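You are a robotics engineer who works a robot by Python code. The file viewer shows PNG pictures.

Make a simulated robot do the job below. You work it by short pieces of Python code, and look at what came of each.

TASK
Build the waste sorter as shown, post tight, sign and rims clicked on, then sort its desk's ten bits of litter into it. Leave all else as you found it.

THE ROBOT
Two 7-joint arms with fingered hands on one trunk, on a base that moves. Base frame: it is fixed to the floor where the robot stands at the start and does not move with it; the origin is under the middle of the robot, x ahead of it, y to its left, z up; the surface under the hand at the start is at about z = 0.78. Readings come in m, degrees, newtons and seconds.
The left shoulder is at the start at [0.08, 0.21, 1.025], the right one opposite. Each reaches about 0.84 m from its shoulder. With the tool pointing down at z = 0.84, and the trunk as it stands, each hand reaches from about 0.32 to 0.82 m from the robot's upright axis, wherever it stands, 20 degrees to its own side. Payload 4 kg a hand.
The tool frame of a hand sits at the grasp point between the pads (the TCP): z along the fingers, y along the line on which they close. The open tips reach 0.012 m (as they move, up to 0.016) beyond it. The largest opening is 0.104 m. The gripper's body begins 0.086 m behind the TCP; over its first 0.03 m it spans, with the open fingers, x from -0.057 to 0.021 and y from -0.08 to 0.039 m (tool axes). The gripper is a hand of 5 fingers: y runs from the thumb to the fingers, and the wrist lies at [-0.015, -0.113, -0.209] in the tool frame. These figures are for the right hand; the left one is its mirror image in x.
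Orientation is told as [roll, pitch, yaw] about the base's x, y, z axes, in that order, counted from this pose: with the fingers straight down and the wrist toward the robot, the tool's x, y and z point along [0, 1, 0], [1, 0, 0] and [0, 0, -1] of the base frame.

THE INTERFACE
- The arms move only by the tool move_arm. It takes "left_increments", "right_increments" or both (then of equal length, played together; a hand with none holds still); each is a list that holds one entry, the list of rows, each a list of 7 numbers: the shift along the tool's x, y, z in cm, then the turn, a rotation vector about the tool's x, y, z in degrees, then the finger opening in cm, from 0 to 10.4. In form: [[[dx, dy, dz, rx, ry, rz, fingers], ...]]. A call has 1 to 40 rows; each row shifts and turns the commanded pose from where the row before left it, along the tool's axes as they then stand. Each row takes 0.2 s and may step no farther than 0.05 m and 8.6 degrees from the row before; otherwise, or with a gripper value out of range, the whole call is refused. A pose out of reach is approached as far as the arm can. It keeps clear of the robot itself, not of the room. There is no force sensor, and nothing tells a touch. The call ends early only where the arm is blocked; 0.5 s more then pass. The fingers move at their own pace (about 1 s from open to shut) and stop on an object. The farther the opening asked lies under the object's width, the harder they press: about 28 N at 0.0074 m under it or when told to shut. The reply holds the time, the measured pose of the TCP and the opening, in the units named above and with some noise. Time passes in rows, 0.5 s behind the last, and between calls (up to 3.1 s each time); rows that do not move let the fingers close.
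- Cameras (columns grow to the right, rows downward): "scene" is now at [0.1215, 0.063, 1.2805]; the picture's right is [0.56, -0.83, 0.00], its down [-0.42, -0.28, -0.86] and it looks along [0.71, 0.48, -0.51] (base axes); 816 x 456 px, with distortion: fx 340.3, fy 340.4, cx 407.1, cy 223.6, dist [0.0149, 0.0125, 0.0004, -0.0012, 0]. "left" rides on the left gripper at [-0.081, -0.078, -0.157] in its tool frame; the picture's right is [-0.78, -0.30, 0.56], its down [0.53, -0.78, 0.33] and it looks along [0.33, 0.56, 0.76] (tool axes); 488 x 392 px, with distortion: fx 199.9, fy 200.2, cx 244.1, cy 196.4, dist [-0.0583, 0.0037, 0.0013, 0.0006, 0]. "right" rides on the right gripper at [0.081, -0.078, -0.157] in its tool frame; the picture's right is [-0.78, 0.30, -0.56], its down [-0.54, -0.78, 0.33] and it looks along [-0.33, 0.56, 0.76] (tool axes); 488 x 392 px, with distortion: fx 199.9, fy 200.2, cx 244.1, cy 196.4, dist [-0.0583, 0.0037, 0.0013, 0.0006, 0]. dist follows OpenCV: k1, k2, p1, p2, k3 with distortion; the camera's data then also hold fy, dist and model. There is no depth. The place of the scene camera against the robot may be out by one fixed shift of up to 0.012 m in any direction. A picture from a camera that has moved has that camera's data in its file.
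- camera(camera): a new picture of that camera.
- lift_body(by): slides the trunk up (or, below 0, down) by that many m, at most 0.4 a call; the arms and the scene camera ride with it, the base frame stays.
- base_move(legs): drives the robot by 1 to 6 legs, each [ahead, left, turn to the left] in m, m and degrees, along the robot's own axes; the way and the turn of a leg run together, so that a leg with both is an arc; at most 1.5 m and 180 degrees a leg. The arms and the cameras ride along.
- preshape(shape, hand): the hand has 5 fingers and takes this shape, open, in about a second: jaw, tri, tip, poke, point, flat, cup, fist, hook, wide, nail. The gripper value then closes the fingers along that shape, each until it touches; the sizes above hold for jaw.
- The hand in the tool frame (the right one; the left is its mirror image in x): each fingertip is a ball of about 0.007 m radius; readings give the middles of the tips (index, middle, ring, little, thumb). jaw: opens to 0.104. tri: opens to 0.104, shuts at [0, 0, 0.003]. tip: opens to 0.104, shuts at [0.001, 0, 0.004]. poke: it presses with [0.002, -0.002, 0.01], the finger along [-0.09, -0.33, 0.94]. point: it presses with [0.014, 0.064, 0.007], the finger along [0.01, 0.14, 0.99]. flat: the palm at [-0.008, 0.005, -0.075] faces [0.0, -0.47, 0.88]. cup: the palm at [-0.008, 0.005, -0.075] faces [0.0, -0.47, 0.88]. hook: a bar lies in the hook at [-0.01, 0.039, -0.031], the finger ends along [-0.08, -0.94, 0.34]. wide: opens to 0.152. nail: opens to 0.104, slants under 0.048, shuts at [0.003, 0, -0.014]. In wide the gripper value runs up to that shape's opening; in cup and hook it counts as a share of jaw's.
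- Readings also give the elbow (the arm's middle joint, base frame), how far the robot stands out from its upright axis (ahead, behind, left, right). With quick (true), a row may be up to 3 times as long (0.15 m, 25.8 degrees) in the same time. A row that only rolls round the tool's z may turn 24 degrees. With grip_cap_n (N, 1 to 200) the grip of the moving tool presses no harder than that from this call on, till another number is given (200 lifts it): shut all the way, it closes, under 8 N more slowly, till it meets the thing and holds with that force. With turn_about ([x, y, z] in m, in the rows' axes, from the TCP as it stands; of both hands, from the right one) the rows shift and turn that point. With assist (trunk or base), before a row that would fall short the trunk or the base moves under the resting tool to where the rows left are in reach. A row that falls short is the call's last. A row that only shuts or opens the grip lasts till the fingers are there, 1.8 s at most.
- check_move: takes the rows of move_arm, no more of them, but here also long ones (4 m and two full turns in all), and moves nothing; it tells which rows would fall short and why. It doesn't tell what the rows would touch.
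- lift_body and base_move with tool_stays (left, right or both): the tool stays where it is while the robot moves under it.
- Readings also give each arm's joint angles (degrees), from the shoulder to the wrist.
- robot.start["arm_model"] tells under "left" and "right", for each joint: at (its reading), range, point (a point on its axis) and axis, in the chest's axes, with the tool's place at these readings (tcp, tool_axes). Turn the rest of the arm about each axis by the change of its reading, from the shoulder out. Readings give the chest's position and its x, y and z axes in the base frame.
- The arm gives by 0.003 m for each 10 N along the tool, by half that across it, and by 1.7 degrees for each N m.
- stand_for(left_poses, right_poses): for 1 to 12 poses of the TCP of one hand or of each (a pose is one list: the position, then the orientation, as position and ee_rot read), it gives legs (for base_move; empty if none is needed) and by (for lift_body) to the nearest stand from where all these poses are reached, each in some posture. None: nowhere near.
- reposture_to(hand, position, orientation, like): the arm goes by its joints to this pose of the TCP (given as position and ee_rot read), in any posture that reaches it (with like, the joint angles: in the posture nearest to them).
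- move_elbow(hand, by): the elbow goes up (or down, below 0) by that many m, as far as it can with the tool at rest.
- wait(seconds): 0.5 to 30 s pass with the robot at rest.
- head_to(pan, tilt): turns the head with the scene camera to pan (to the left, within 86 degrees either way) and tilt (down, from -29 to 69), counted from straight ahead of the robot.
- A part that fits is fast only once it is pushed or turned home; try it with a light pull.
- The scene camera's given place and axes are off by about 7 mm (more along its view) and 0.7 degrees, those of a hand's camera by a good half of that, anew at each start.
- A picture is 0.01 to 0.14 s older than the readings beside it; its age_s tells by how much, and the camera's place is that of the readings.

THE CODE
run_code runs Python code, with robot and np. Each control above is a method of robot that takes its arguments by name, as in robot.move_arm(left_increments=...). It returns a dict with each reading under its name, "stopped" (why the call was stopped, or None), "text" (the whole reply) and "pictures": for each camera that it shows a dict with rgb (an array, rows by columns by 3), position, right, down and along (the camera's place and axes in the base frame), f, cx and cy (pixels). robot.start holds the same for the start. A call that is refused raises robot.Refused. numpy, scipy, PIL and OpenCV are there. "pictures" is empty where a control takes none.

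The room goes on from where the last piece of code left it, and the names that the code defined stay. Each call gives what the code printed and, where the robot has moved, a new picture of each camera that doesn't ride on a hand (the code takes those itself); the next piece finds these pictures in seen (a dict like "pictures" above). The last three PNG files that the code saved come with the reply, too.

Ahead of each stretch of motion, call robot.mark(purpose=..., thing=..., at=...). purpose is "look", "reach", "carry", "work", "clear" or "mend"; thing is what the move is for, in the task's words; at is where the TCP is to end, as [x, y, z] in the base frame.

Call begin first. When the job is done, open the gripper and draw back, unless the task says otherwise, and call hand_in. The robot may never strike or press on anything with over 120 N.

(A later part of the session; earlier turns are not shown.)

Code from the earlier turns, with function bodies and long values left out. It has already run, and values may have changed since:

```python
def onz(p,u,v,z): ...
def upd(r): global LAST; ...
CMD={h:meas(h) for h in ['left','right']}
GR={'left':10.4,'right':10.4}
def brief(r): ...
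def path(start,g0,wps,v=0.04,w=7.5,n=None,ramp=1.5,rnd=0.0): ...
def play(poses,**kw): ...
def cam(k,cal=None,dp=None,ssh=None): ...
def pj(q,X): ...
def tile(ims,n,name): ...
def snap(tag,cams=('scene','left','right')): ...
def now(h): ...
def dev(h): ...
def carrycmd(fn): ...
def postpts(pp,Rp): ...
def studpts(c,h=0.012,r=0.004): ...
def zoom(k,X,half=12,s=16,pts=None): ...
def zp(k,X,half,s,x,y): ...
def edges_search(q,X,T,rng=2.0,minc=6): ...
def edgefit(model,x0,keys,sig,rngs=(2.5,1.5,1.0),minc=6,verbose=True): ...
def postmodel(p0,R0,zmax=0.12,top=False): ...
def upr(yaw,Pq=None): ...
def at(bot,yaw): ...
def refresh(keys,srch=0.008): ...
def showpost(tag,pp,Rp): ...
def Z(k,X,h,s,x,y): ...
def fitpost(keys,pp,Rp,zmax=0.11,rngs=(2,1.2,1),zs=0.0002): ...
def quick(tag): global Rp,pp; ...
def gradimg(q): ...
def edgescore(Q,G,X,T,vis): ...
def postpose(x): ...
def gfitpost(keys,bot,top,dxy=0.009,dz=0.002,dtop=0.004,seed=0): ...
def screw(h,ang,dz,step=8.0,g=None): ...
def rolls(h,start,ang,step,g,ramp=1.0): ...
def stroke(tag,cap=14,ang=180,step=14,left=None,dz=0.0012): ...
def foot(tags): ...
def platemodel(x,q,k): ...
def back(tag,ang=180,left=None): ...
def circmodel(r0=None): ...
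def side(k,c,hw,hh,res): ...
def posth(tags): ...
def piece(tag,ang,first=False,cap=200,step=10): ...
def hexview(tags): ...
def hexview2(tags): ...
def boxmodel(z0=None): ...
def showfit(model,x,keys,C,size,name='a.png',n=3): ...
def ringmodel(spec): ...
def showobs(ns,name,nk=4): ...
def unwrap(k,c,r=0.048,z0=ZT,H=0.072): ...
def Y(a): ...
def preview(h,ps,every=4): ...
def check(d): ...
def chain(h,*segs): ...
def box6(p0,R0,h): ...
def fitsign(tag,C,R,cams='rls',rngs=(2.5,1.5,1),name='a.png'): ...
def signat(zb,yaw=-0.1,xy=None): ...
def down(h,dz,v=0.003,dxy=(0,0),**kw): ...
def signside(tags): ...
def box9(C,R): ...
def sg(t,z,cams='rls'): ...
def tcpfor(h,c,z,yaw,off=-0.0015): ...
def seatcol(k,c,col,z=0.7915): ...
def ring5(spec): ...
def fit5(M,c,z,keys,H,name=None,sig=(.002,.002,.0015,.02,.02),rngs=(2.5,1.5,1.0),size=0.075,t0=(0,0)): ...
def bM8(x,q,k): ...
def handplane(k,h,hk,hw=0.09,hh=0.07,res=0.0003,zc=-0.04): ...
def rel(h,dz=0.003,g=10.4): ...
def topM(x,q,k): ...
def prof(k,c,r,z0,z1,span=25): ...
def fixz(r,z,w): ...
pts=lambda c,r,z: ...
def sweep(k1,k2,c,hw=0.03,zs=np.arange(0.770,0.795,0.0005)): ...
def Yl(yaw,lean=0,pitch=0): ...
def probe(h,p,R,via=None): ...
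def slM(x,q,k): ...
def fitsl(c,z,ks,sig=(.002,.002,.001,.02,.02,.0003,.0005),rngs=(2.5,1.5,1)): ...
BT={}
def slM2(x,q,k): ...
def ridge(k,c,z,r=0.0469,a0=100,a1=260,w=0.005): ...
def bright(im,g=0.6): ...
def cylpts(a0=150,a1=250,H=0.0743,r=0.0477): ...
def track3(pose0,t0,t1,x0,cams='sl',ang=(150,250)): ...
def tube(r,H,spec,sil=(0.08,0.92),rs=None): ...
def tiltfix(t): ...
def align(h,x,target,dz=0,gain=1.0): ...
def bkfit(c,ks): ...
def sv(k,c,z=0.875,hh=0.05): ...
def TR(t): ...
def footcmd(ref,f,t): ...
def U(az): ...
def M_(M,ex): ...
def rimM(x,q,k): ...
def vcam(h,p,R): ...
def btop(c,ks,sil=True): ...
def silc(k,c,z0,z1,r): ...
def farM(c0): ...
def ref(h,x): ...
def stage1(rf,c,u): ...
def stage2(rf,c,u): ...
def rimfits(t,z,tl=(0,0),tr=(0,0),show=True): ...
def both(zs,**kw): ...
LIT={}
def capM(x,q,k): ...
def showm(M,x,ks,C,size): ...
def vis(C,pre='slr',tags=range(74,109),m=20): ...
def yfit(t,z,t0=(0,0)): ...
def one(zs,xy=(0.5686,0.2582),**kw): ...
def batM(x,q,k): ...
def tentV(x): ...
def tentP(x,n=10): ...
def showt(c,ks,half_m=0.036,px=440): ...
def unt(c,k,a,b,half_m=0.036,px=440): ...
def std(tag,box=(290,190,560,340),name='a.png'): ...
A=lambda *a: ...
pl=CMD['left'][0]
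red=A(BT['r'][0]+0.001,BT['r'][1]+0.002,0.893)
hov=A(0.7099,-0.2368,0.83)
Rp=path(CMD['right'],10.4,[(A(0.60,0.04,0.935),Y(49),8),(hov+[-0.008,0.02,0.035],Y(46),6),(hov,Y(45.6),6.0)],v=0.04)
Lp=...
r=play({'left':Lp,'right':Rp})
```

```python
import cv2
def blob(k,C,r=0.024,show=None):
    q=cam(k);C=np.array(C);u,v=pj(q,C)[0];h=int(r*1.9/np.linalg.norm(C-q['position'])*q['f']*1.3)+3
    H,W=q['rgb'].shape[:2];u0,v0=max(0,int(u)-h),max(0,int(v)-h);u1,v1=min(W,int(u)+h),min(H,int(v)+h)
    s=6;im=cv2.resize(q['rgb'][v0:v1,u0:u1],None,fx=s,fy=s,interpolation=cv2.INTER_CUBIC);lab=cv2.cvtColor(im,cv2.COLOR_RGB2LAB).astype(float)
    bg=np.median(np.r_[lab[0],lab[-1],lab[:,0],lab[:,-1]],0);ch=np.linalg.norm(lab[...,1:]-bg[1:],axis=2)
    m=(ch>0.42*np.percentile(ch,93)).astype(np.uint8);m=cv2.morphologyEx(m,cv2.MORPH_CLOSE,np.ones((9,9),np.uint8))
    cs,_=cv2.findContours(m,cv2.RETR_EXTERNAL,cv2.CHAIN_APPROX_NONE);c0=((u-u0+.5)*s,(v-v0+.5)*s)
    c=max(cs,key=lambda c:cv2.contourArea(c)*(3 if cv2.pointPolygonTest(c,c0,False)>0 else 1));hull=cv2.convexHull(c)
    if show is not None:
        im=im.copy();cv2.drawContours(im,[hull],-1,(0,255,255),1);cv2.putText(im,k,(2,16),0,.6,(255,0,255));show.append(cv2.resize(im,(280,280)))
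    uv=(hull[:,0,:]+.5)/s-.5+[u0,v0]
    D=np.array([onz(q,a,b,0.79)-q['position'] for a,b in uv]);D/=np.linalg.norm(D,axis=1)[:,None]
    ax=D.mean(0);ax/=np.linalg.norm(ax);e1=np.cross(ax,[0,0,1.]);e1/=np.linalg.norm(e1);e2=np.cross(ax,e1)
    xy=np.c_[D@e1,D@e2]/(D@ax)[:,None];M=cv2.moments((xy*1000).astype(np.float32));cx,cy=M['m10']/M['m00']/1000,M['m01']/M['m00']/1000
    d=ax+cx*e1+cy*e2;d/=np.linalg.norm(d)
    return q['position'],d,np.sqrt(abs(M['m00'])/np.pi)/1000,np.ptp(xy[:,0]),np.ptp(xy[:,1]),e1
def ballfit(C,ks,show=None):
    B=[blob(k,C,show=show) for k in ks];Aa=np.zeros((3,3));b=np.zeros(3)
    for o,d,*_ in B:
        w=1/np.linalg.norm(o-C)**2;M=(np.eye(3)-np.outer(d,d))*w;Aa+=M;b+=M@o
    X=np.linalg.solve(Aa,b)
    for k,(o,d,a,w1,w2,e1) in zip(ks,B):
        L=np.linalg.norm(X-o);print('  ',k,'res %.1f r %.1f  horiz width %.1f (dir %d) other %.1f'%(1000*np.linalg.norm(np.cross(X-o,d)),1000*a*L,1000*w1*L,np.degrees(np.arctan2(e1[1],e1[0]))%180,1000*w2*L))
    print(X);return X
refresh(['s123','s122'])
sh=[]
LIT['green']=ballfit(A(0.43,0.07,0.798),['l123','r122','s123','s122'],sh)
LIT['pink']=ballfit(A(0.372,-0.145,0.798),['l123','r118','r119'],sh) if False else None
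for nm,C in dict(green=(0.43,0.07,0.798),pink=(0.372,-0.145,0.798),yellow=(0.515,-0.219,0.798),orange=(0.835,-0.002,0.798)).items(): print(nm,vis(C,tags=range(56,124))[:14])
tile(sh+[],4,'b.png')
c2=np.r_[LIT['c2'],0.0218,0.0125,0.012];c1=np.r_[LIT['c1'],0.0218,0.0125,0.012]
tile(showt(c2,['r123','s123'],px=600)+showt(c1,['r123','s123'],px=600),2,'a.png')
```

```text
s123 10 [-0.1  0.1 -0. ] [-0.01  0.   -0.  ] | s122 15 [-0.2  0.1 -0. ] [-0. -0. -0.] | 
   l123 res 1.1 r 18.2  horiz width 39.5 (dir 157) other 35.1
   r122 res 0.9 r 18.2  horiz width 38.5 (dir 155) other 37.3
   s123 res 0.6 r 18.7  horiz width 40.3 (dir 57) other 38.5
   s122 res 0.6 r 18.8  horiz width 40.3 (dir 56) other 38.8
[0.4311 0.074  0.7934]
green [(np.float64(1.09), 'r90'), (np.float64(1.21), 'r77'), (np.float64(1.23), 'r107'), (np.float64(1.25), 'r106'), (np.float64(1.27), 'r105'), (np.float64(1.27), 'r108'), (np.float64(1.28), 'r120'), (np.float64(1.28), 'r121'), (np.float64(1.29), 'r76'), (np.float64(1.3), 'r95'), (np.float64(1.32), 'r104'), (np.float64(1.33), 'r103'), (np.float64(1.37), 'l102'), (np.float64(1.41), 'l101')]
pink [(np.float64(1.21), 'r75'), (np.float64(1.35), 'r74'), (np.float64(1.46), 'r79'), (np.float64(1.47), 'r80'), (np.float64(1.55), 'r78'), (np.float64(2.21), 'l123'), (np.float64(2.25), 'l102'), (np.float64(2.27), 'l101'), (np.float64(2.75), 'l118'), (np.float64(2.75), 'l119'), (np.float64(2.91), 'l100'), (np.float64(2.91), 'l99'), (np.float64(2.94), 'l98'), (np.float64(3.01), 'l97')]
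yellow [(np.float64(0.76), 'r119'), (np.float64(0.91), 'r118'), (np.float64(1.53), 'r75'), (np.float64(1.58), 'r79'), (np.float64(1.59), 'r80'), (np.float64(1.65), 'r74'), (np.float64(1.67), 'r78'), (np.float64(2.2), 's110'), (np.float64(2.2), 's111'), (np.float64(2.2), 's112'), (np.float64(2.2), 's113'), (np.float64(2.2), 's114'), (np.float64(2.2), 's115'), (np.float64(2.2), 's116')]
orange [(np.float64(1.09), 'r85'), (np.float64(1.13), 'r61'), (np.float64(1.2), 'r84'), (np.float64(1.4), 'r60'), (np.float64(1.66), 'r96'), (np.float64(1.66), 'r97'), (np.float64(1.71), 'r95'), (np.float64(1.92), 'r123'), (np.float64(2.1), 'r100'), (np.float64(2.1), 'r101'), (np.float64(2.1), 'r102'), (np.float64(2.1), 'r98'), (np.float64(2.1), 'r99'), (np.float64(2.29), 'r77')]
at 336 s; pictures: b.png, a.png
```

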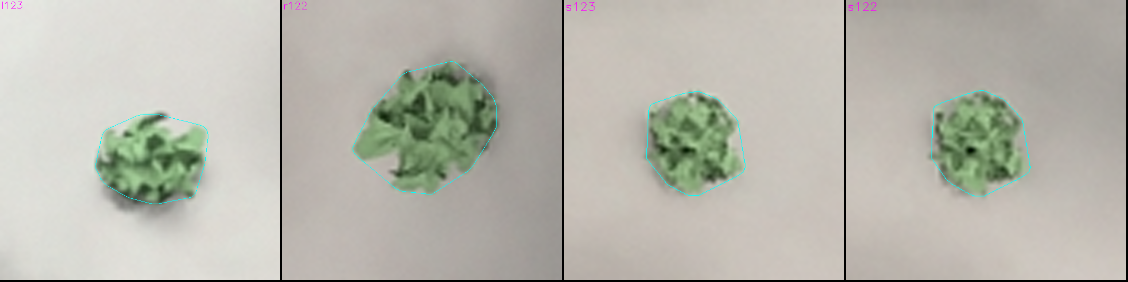

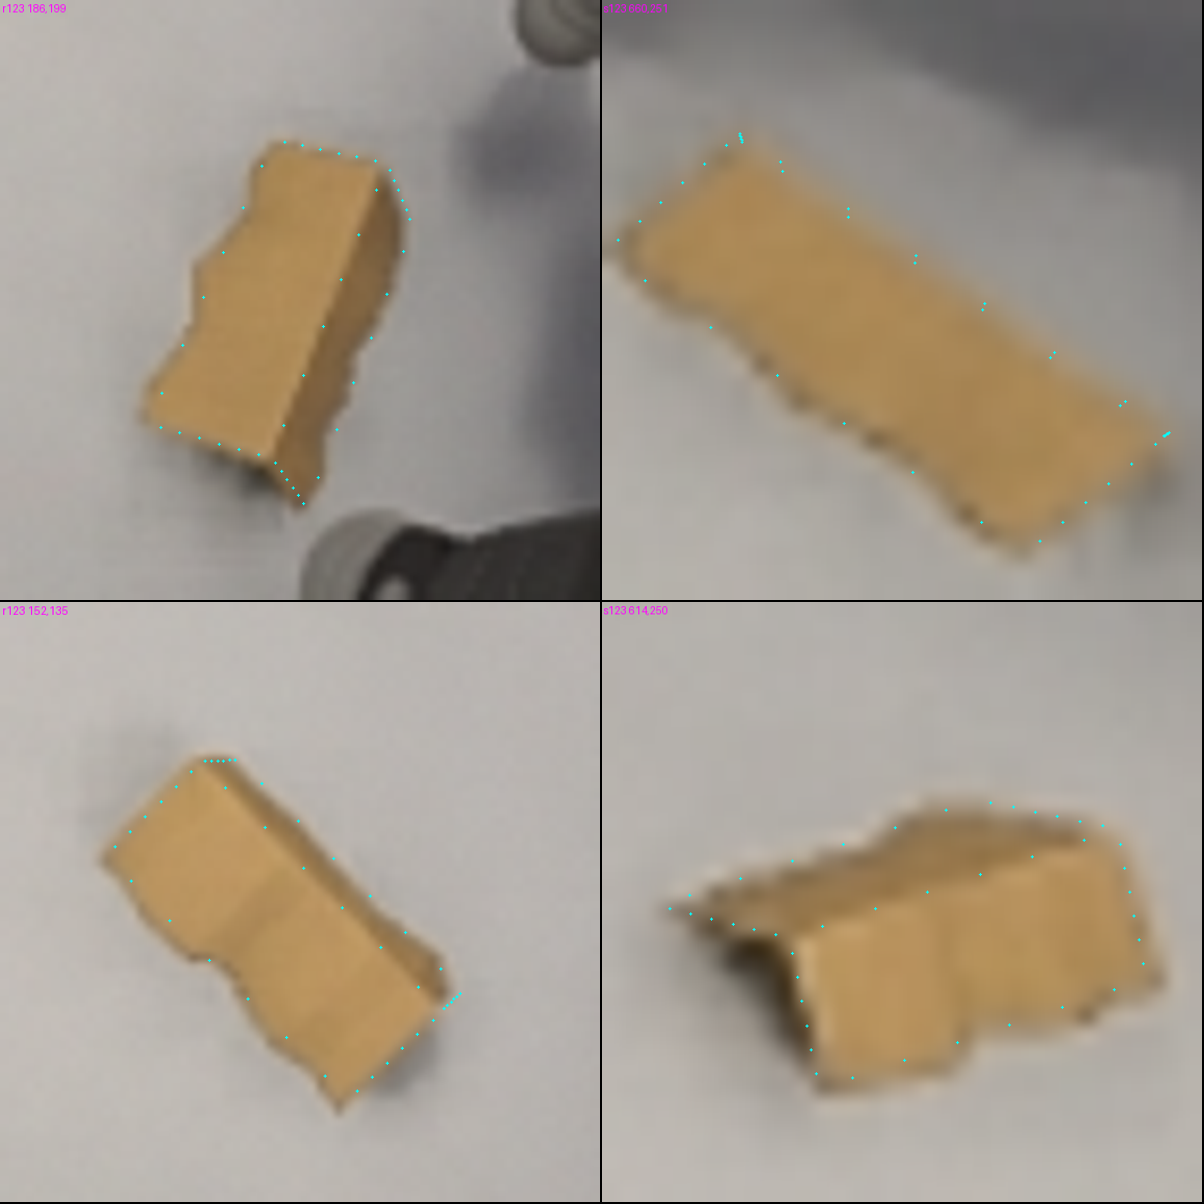

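```python
sh=[]
LIT['pink']=ballfit(A(0.372,-0.145,0.795),['r75','r74','r79','l123'],sh)
LIT['yellow']=ballfit(A(0.515,-0.219,0.795),['r119','r75','s123','l123'],sh)
LIT['orange']=ballfit(A(0.835,-0.002,0.795),['r85','r61','r123','s123'],sh)
tile(sh,4,'b.png')
G=LIT['green'];pl=CMD['left'][0]
hovG=A(G[0]+0.002,G[1]+0.001,0.832)
Lp=chain('left',3.8,3.8,([(pl+[-0.002,0,0.04],Y(-86),3.8),(A(0.49,0.10,0.925),Y(-96),5),(hovG+[0.005,0.003,0.035],Y(-104),5.8),(hovG,Y(-105),5.8)],dict(v=0.035)))
p,_=now('right');d=CMD['right'][0]-p
tgt=A(0.7097,-0.2370,0.7922)+d;print(tgt)
Rp=chain('right',([(A(tgt[0],tgt[1],0.812),Y(45.8)),(tgt,Y(45.8))],dict(v=0.012,ramp=1.0)),0.0)
preview('left',Lp,2);print(len(Rp));okk=check({'left':Lp,'right':Rp})
```

```text
r75 res 0.8 r 18.4  horiz width 35.0 (dir 178) other 38.6
   r74 res 0.5 r 18.4  horiz width 35.8 (dir 1) other 38.8
   r79 res 0.5 r 16.9  horiz width 35.7 (dir 163) other 33.7
   l123 res 1.8 r 17.7  horiz width 35.2 (dir 162) other 35.7
[ 0.3733 -0.1469  0.7927]
   r119 res 0.3 r 17.9  horiz width 36.7 (dir 39) other 37.4
   r75 res 1.0 r 17.0  horiz width 35.6 (dir 45) other 32.7
   s123 res 0.9 r 16.9  horiz width 36.6 (dir 33) other 33.1
   l123 res 2.0 r 17.1  horiz width 39.4 (dir 4) other 34.5
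[ 0.5191 -0.2243  0.7953]
   r85 res 0.6 r 16.6  horiz width 35.5 (dir 120) other 36.0
   r61 res 0.7 r 15.9  horiz width 31.6 (dir 90) other 31.7
   r123 res 0.5 r 16.2  horiz width 35.0 (dir 133) other 30.7
   s123 res 0.4 r 16.1  horiz width 32.4 (dir 72) other 30.0
[ 0.8424 -0.0012  0.7948]
[ 0.7104 -0.2349  0.7901]
  l [0.569 0.135 0.893] [  23.   96. -103.   90.  -67.   43.  151.] 0.0 elb [0.48 0.52 1.17] wr [0.58 0.25 1.1 ]
  l [0.569 0.135 0.904] [  23.   97. -102.   90.  -66.   44.  151.] 0.0 elb [0.47 0.53 1.18] wr [0.58 0.25 1.11]
  l [0.538 0.122 0.931] [ 22. 100. -98.  94. -64.  47. 152.] 0.0 elb [0.47 0.52 1.19] wr [0.55 0.24 1.14]
  l [0.48  0.096 0.921] [  18.  101. -100.  101.  -67.   43.  156.] 0.0 elb [0.48 0.5  1.19] wr [0.51 0.21 1.13]
  l [0.44  0.079 0.874] [  12.   96. -107.  103.  -73.   37.  157.] 0.0 elb [0.49 0.47 1.17] wr [0.48 0.19 1.08]
  l [0.433 0.075 0.832] [  10.   92. -112.  101.  -77.   33.  155.] 0.0 elb [0.5  0.46 1.15] wr [0.48 0.18 1.04]
  l [0.433 0.075 0.832] [  10.   92. -112.  101.  -77.   33.  155.] 0.0 elb [0.5  0.46 1.15] wr [0.48 0.18 1.04]
6
11 every row is in reach
at 336 s; pictures: scene, b.png
```

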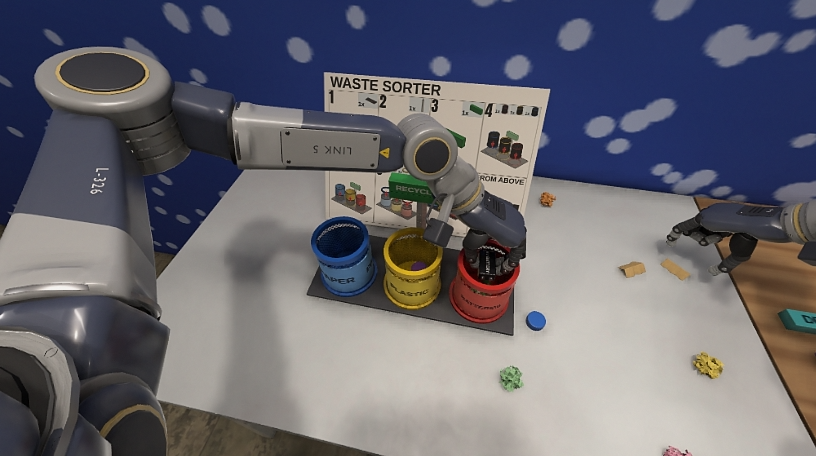

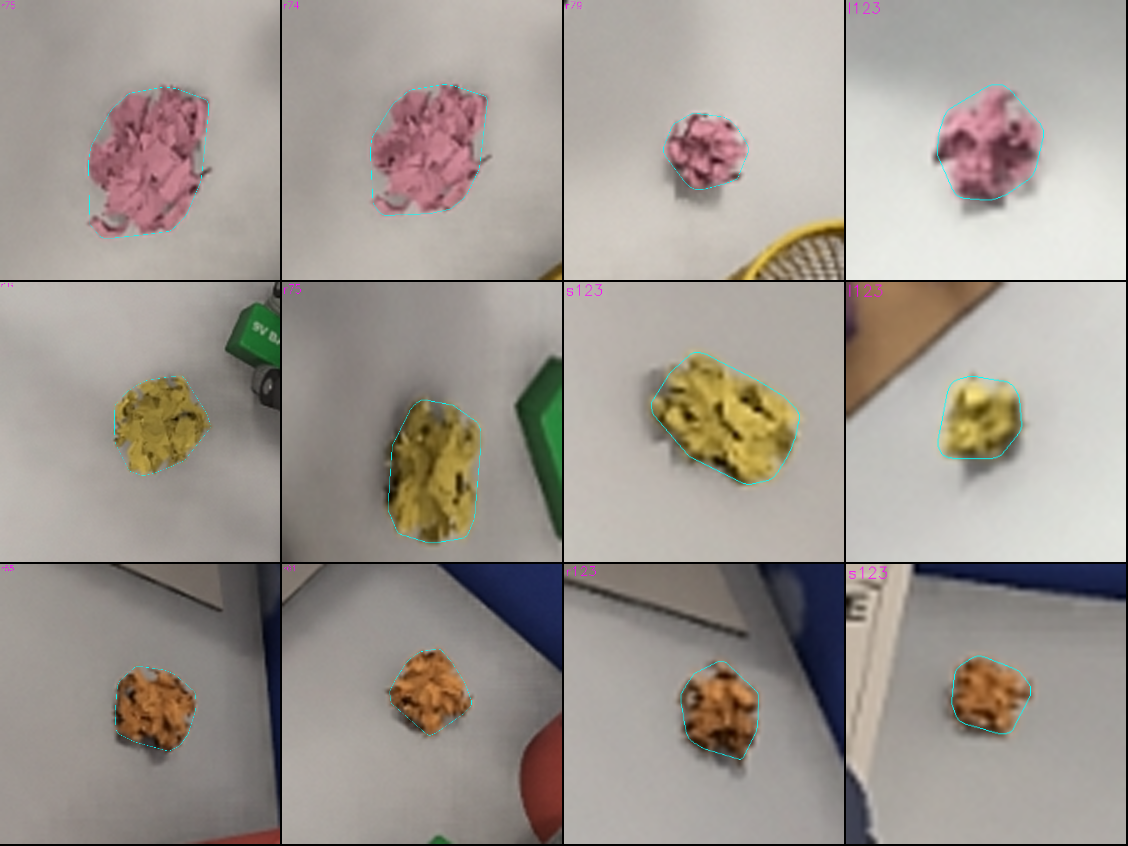

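```python
gG=A(G[0]+0.0015,G[1]+0.001,0.7932)
Lp=chain('left',3.8,3.8,([(pl+[-0.002,0,0.04],Y(-86),3.8),(A(0.49,0.10,0.925),Y(-96),5),(gG+[0.004,0.002,0.07],Y(-104),5.8),(gG+[0,0,0.03],Y(-105),5.8),(gG,Y(-105),5.8)],dict(v=0.032,ramp=2)),0.0)
Rd=chain('right',([(A(tgt[0],tgt[1],0.812),Y(45.8)),(tgt,Y(45.8))],dict(v=0.009,ramp=1.5)),0.0)
Rp=[(CMD['right'][0],CMD['right'][1],GR['right'])]*(len(Lp)-len(Rd))+Rd
print(len(Lp),len(Rd))
robot.mark(purpose='reach',thing='green paper ball and card scrap (litter)',at=[float(v) for v in gG])
r=play({'left':Lp,'right':Rp},grip_cap_n=8)
brief(r);print(dev('left'),dev('right'),r['right_fingertips'],r['left_fingertips'])
snap('124');std('124',(290,150,740,420))
```

```text
14 7
t 341.9 stopped None | base [0.122, 0.1818, -0.4] chest z 1.137
  left [0.4306, 0.0754, 0.7927] [-0.2, 0.4, -105.1] open 0.0296 tri q [8.4, 86.7, -115.5, 97.7, -81.7, 30.2, 155.8] elb [0.5028, 0.4509, 1.1252]
  right [0.7094, -0.2349, 0.7919] [0.0, 0.3, 45.4] open 0.0379 tip q [55.3, 66.6, -68.7, 44.2, 92.5, -70.1, -67.4] elb [0.3425, -0.2638, 1.0085]
  * left joints allow a turn about the tool's z of [360.0, 0.0]
  * right joints allow a turn about the tool's z of [180.0, -30.0]
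(array([-3. , -0.3, -1. ]), array([0.5 , 0.01, 0.01])) (array([-0.3, -0.3,  3.1]), array([-0.21,  0.12, -0.5 ])) [[-0.0002, 0.0248, 0.0036], [-0.0084, -0.0041, -0.0552], [-0.0246, -0.0075, -0.0624], [-0.036, -0.0065, -0.0673], [0.0002, -0.0288, 0.0034]] [[-0.0089, 0.0201, 0.004], [0.0091, 0.0206, 0.0048], [0.0254, -0.0077, -0.061], [0.0354, -0.0089, -0.0666], [-0.0006, -0.0224, 0.0036]]
at 342 s; pictures: scene, a.png
```

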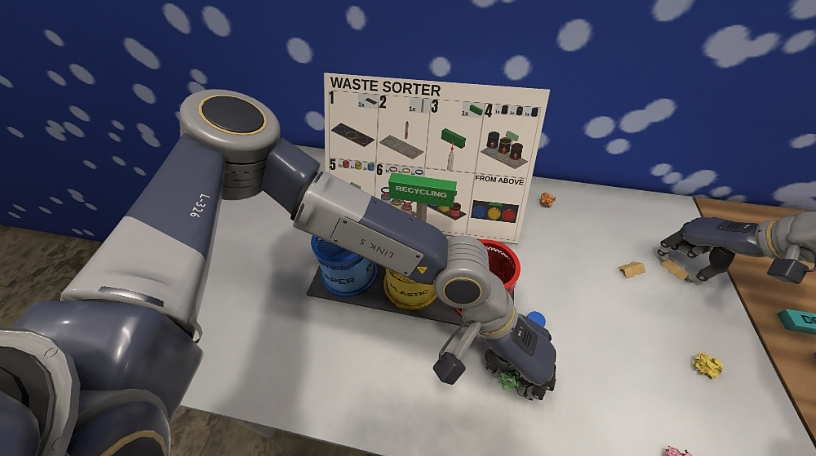

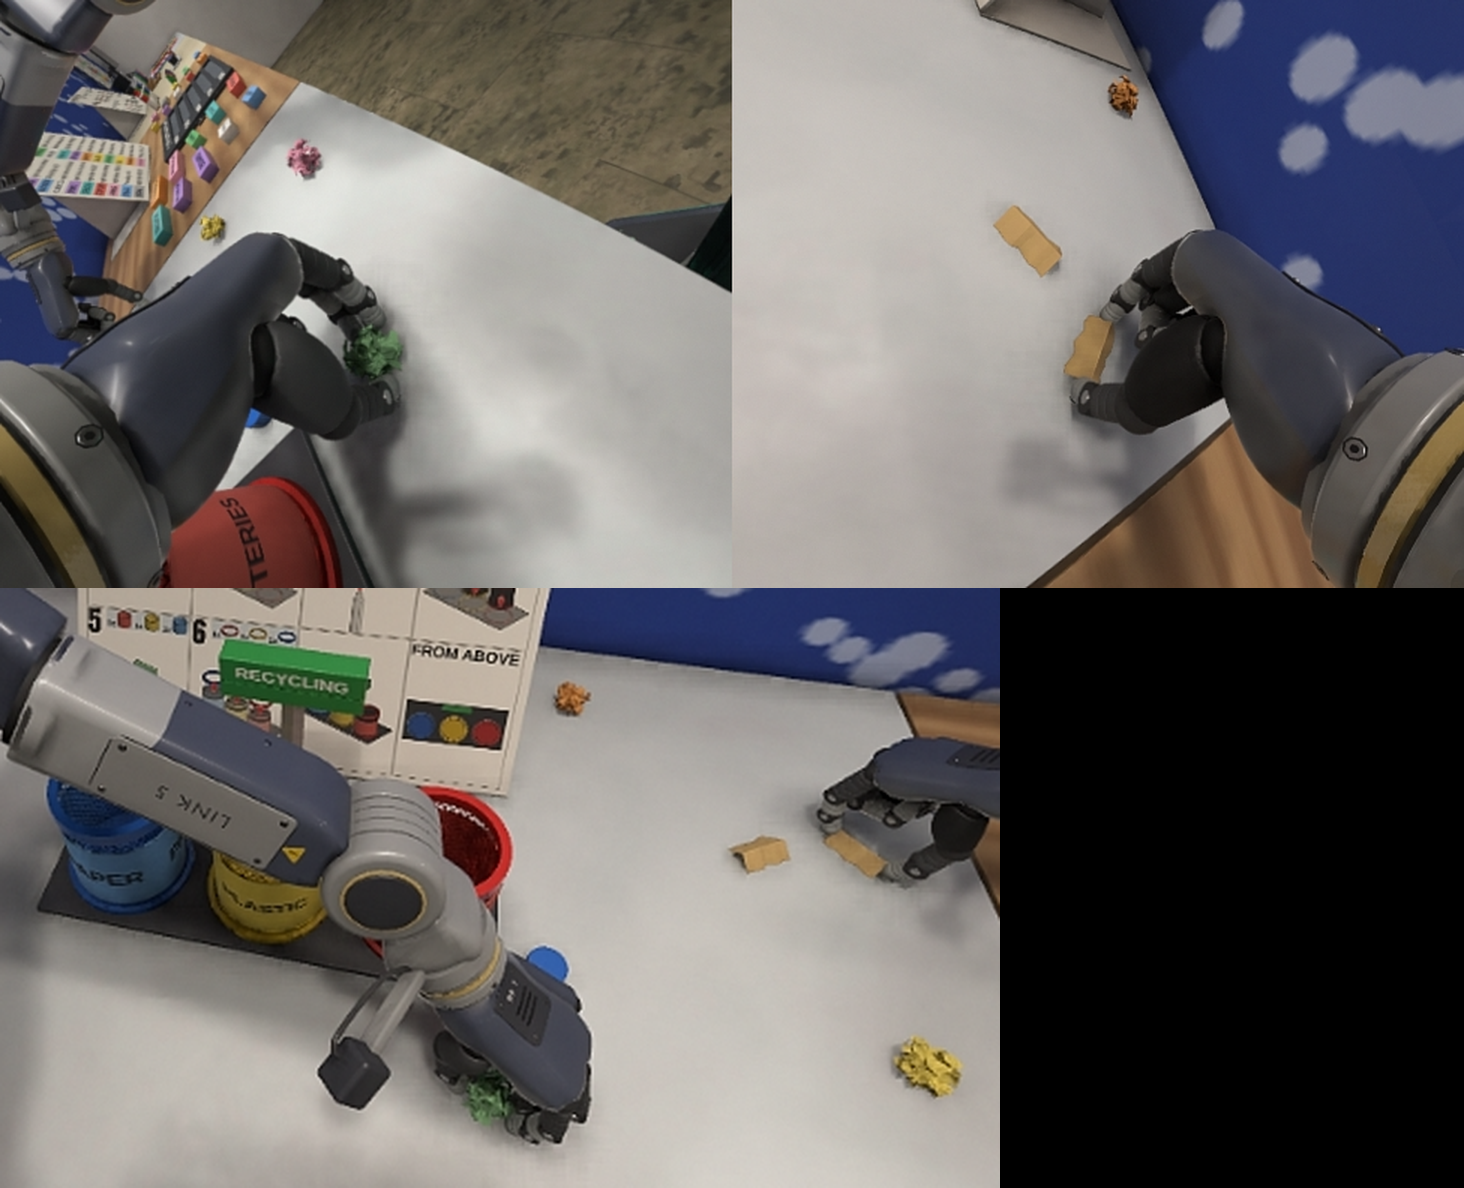

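```python
pl=CMD['left'][0];pr=CMD['right'][0]
blueL=A(BT['b'][0]+0.002,BT['b'][1]+0.001,0.897)
Lp=path(CMD['left'],0,[(pl+[0,0.003,0.03],None),(A(0.445,0.13,0.905),Y(-102)),(A(0.50,0.27,0.942),Y(-94)),(blueL+[-0.008,-0.014,0.042],Y(-88)),(blueL,Y(-88))],v=0.04)
Rp=path(CMD['right'],0,[(pr+[0,0,0.025],None),(A(0.66,-0.17,0.89),Y(47)),(A(0.56,0.0,0.935),Y(50))],v=0.04,n=len(Lp),ramp=3)
preview('left',Lp,3);okk=check({'left':Lp,'right':Rp})
if okk:
    robot.mark(purpose='carry',thing='green paper ball and card scrap to the blue PAPER basket',at=[float(v) for v in blueL])
    r=play({'left':Lp,'right':Rp})
    brief(r);print(dev('left'),dev('right'),r['right_fingertips'],r['left_fingertips'])
    snap('125');std('125',(290,150,740,420))
```

```text
l [0.433 0.076 0.806] [  10.   87. -114.   99.  -80.   31.  154.] 0.0 elb [0.5  0.46 1.13] wr [0.48 0.18 1.02]
  l [0.445 0.129 0.905] [  24.   99. -102.  109.  -68.   42.  152.] 0.0 elb [0.47 0.53 1.19] wr [0.48 0.24 1.11]
  l [0.483 0.233 0.939] [ 47.  99. -94. 111. -59.  53. 138.] 0.0 elb [0.39 0.62 1.19] wr [0.51 0.34 1.15]
  l [0.538 0.335 0.941] [ 60.  95. -92. 101. -54.  65. 122.] 0.0 elb [0.34 0.66 1.17] wr [0.55 0.45 1.15]
  l [0.57  0.387 0.897] [ 62.  90. -96.  91. -56.  67. 112.] 0.0 elb [0.33 0.66 1.14] wr [0.58 0.5  1.11]
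  l [0.57  0.387 0.897] [ 62.  90. -96.  91. -56.  67. 112.] 0.0 elb [0.33 0.66 1.14] wr [0.58 0.5  1.11]
13 every row is in reach
t 345.6 stopped None | base [0.122, 0.1818, -0.4] chest z 1.1361
  left [0.5698, 0.386, 0.8961] [0.2, 0.4, -88.0] open 0.0255 tri q [62.2, 90.1, -96.1, 92.3, -56.8, 66.1, 113.3] elb [0.3307, 0.6648, 1.1412]
  right [0.559, 0.0011, 0.9368] [-0.1, 0.1, 49.9] open 0.0376 tip q [65.9, 70.8, -73.8, 112.9, 82.5, -75.1, -8.1] elb [0.3048, -0.2925, 1.0309]
  * left joints allow a turn about the tool's z of [210.0, -30.0]
  * right joints allow a turn about the tool's z of [160.0, -170.0]
(array([-0.4, -1.4, -0.7]), array([ 0.41, -0.04, -0.06])) (array([1.7, 0.6, 3.2]), array([-0.25,  0.06, -0.1 ])) [[-0.0002, 0.0248, 0.0036], [-0.0083, -0.003, -0.0582], [-0.0248, -0.0053, -0.0648], [-0.0376, -0.0055, -0.071], [0.0002, -0.0288, 0.0034]] [[-0.0089, 0.0179, 0.0045], [0.0095, 0.018, 0.0039], [0.0255, -0.0048, -0.0649], [0.0367, -0.0063, -0.0699], [-0.0012, -0.0207, 0.0024]]
at 346 s; pictures: scene, a.png
```

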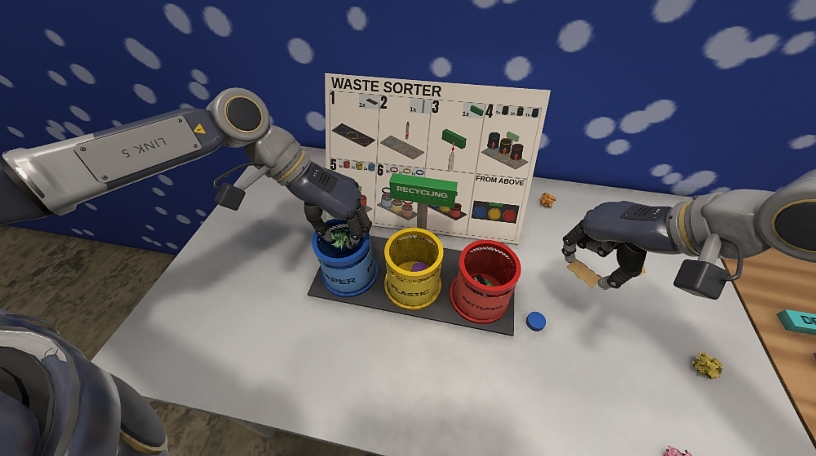

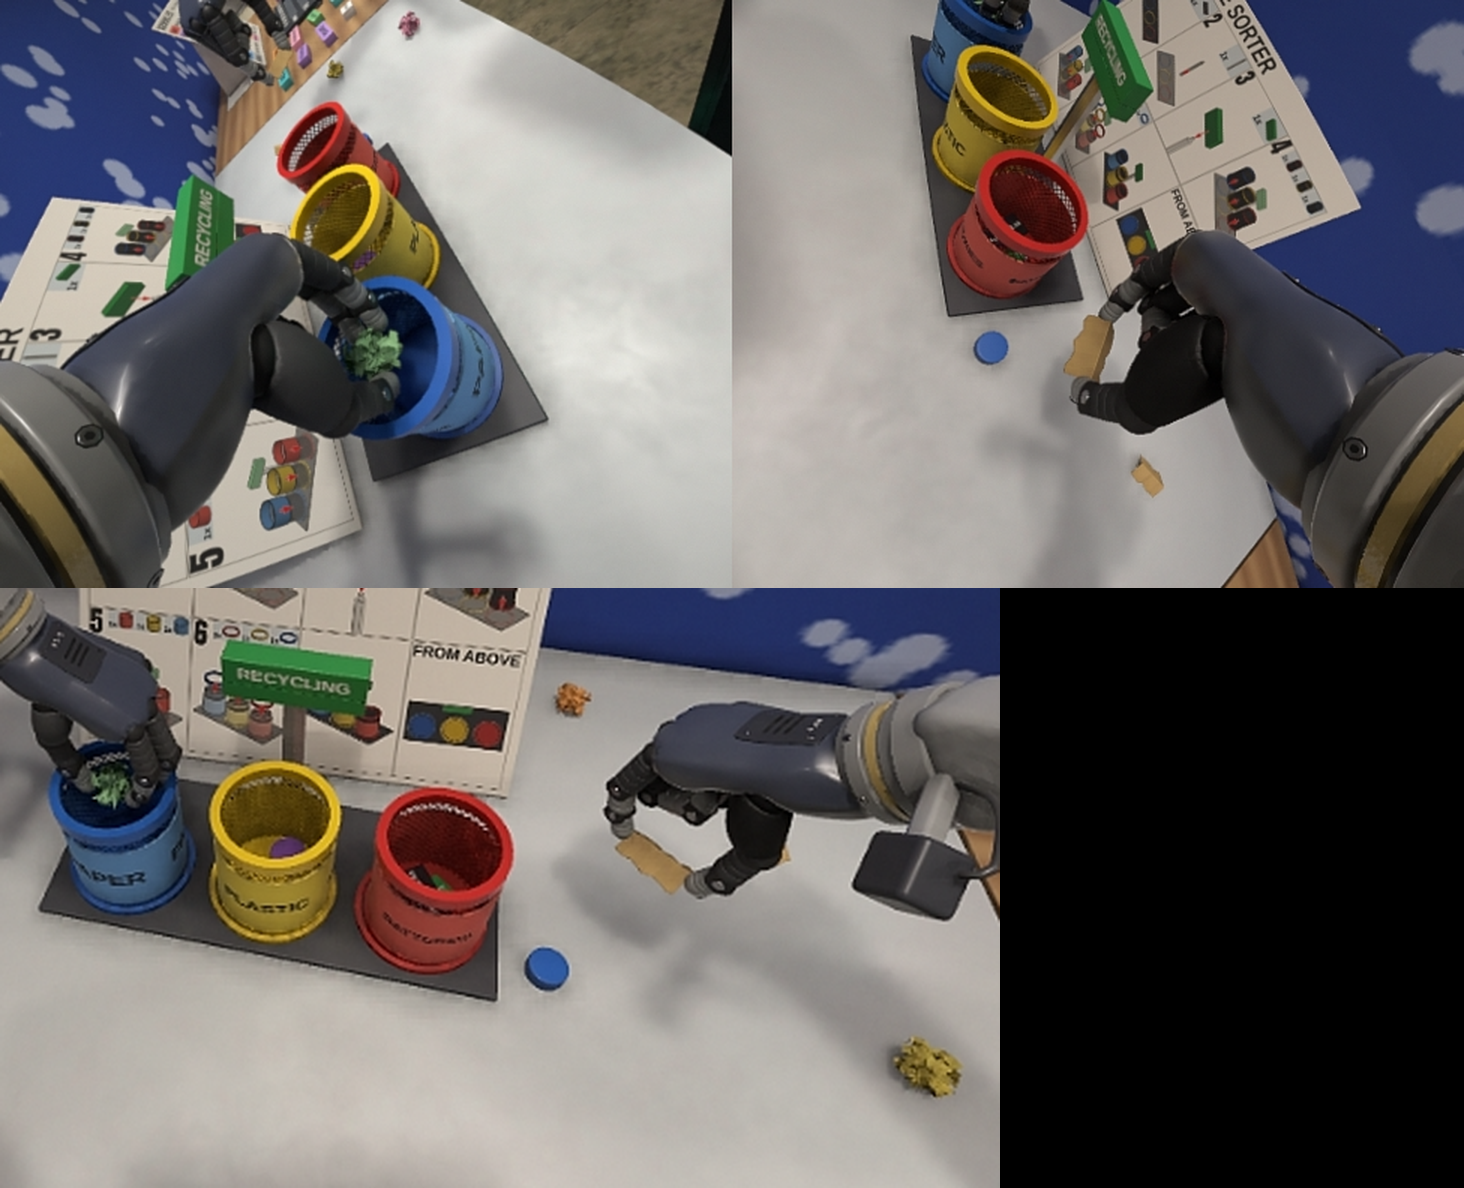

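```python
pl=CMD['left'][0];pr=CMD['right'][0]
park=A(0.47,0.62,0.96)
Lp=chain('left',4.4,4.4,([(pl+[0,0.001,0.04],None,4.4),(A(0.53,0.49,0.96),Y(-88),5),(park,Y(-88),6)],dict(v=0.04)))
blueR=A(BT['b'][0]-0.001,BT['b'][1]-0.0005,0.903)
Rm=path(CMD['right'],0,[(A(0.54,0.14,0.94),Y(53)),(A(0.538,0.29,0.94),Y(56)),(blueR+[-0.006,-0.013,0.032],Y(56)),(blueR,Y(56))],v=0.036,ramp=2)
Rp=[(pr,CMD['right'][1],0.0)]*2+Rm
N=max(len(Lp),len(Rp));print(len(Lp),len(Rp),[round(float(np.linalg.norm(Lp[min(i,len(Lp)-1)][0]-Rp[min(i,len(Rp)-1)][0])),2) for i in range(N)])
preview('right',Rp,4);preview('left',Lp,4);okk=check({'left':Lp,'right':Rp})
if okk:
    robot.mark(purpose='carry',thing='card scrap to the blue PAPER basket',at=[float(v) for v in blueR])
    r=play({'left':Lp,'right':Rp})
    brief(r);print(dev('left'),dev('right'),now('right')[0],r['right_fingertips'])
    snap('126');std('126',(250,130,700,400))
```

```text
11 16 [0.39, 0.39, 0.38, 0.36, 0.36, 0.37, 0.37, 0.37, 0.37, 0.37, 0.35, 0.32, 0.29, 0.26, 0.26, 0.26]
  r [ 0.56  -0.     0.935] [ 66.  70. -74. 113.  82. -75.  -8.] 0.0 elb [ 0.3  -0.29  1.03] wr [ 0.5  -0.1   1.14]
  r [0.547 0.068 0.938] [ 56.  72. -76. 117.  76. -74.   5.] 0.0 elb [ 0.35 -0.28  1.04] wr [ 0.49 -0.03  1.15]
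  r [0.539 0.205 0.94 ] [ 28.  77. -77. 111.  65. -73.  26.] 0.0 elb [ 0.46 -0.18  1.06] wr [0.48 0.1  1.15]
  r [0.549 0.342 0.939] [  1.  80. -78.  90.  61. -70.  32.] 0.0 elb [ 0.5  -0.05  1.08] wr [0.5  0.24 1.15]
  r [0.567 0.385 0.903] [ -7.  78. -80.  78.  58. -65.  30.] 0.0 elb [ 0.5  -0.01  1.07] wr [0.52 0.28 1.11]
  l [0.57  0.387 0.897] [ 62.  90. -96.  91. -56.  67. 112.] 0.0 elb [0.33 0.66 1.14] wr [0.58 0.5  1.11]
  l [0.554 0.431 0.955] [ 69.  95. -90.  91. -50.  76. 110.] 0.0 elb [0.29 0.68 1.16] wr [0.56 0.54 1.16]
  l [0.493 0.573 0.96 ] [ 87.  94. -88.  83. -49.  93.  90.] 0.0 elb [0.2  0.69 1.16] wr [0.5  0.69 1.17]
  l [0.47 0.62 0.96] [ 91.  94. -88.  78. -50.  98.  83.] 0.0 elb [0.18 0.69 1.16] wr [0.48 0.73 1.17]
16 every row is in reach
t 350.7 stopped None | base [0.122, 0.1818, -0.4] chest z 1.1363
  left [0.4684, 0.6189, 0.9605] [0.2, 0.2, -88.0] open 0.06 tri q [91.9, 94.2, -87.7, 80.2, -49.7, 97.7, 84.2] elb [0.1779, 0.6927, 1.1582]
  right [0.5691, 0.3852, 0.9041] [-0.2, 0.0, 55.5] open 0.0374 tip q [-6.5, 77.5, -79.2, 79.1, 57.4, -65.2, 30.3] elb [0.499, -0.0165, 1.0672]
  * left joints allow a turn about the tool's z of [50.0, -40.0]
  * right joints allow a turn about the tool's z of [120.0, -90.0]
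(array([-2.3, -0.5, -0.5]), array([0.36, 0.01, 0.05])) (array([ 1.8, -1.2,  0.5]), array([-0.08, -0.06, -0.53])) [0.5685 0.3839 0.9035] [[-0.0002, 0.0248, 0.0036], [-0.0083, -0.003, -0.0582], [-0.0248, -0.0045, -0.0653], [-0.0376, -0.0055, -0.071], [0.0003, -0.0277, 0.0025]]
at 351 s; pictures: scene, a.png
```

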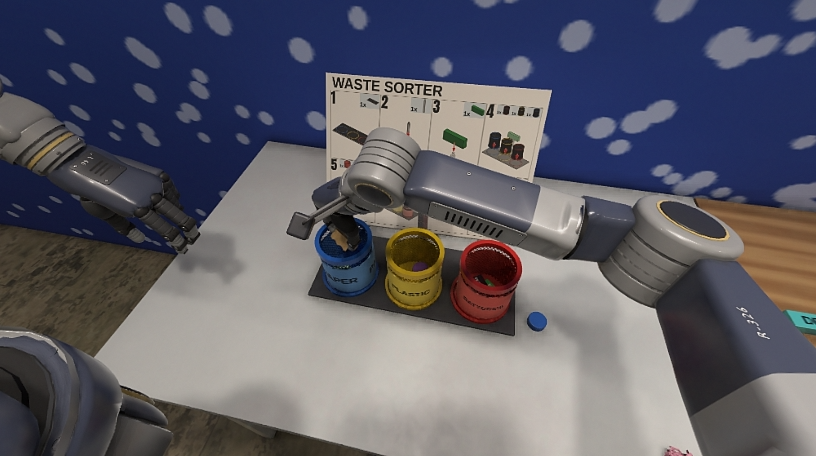

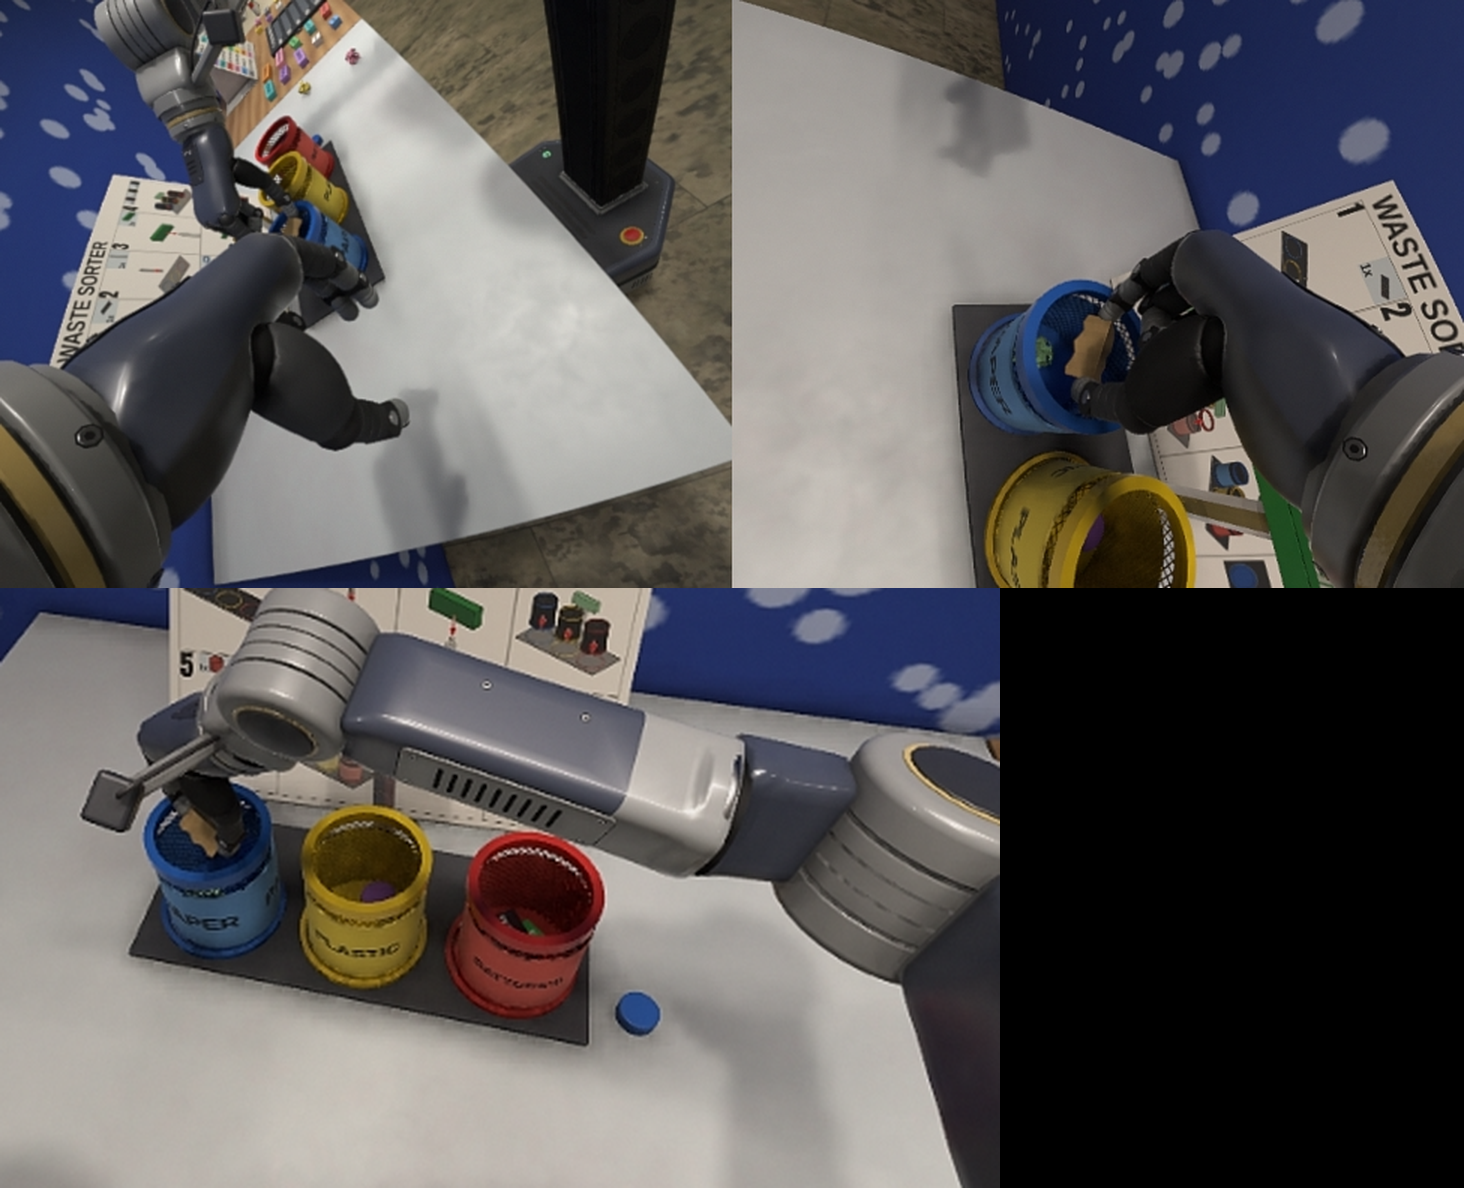

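```python
pr=CMD['right'][0]
hov=A(0.6924,-0.1548,0.825)
Rp=chain('right',5.1,5.1,([(pr+[-0.002,-0.003,0.03],Y(54),5.1),(A(0.535,0.29,0.942),Y(34),5.5),(A(0.535,0.15,0.942),Y(6),6),(A(0.62,-0.04,0.915),Y(-32),6),(hov+[-0.008,0.014,0.03],Y(-56),6),(hov,Y(-59),6)],dict(v=0.042,w=8)))
preview('right',Rp,3);okk=check({'right':Rp})
if okk:
    robot.mark(purpose='reach',thing='second card scrap (litter)',at=[float(v) for v in hov])
    r=play({'right':Rp})
    brief(r);print(dev('right'),now('right')[0])
    snap('127');std('127',(250,130,740,400))
    tile(showt(c1,['r127','s127'],px=600),2,'b.png')
```

```text
r [0.567 0.385 0.903] [ -6.  77. -79.  79.  58. -65.  30.] 0.0 elb [ 0.5  -0.01  1.07] wr [0.52 0.28 1.11]
  r [0.56  0.372 0.937] [ -5.  81. -78.  84.  57. -72.  39.] 0.0 elb [ 0.5  -0.02  1.08] wr [0.5  0.28 1.15]
  r [0.535 0.26  0.942] [  9.  80. -79. 107.  49. -88.  65.] 0.0 elb [ 0.49 -0.09  1.08] wr [0.44 0.19 1.15]
  r [0.535 0.143 0.942] [  25.   78.  -79.  121.   47. -102.   80.] 0.0 elb [ 0.46 -0.17  1.07] wr [0.42 0.12 1.15]
  r [0.577 0.032 0.931] [  42.   76.  -81.  119.   44. -103.   83.] 0.0 elb [ 0.41 -0.23  1.06] wr [0.46 0.05 1.14]
  r [ 0.638 -0.07   0.905] [  49.   74.  -83.  105.   39. -100.   85.] 0.0 elb [ 0.38 -0.26  1.05] wr [ 0.54 -0.01  1.11]
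  r [ 0.69  -0.15   0.837] [ 48.  69. -86.  83.  32. -93.  91.] 0.0 elb [ 0.38 -0.25  1.03] wr [ 0.62 -0.06  1.05]
  r [ 0.692 -0.155  0.825] [ 47.  68. -86.  81.  31. -92.  92.] 0.0 elb [ 0.38 -0.25  1.02] wr [ 0.62 -0.07  1.03]
20 every row is in reach
t 356.4 stopped None | base [0.122, 0.1818, -0.4] chest z 1.1351
  left [0.4685, 0.6185, 0.9608] [0.2, 0.2, -88.0] open 0.06 tri q [91.8, 94.3, -87.6, 79.9, -49.6, 98.0, 84.1] elb [0.1796, 0.6903, 1.1553]
  right [0.6903, -0.1568, 0.8271] [-0.3, 0.0, -59.0] open 0.0605 tip q [47.7, 71.6, -89.1, 82.4, 34.7, -91.0, 93.7] elb [0.381, -0.2524, 1.0415]
  * right joints allow a turn about the tool's z of [100.0, -170.0]
(array([-3.1, -1.7,  3.2]), array([-0.09,  0.28, -0.08])) [ 0.6893 -0.1565  0.8282]
at 356 s; pictures: scene, a.png, b.png
```

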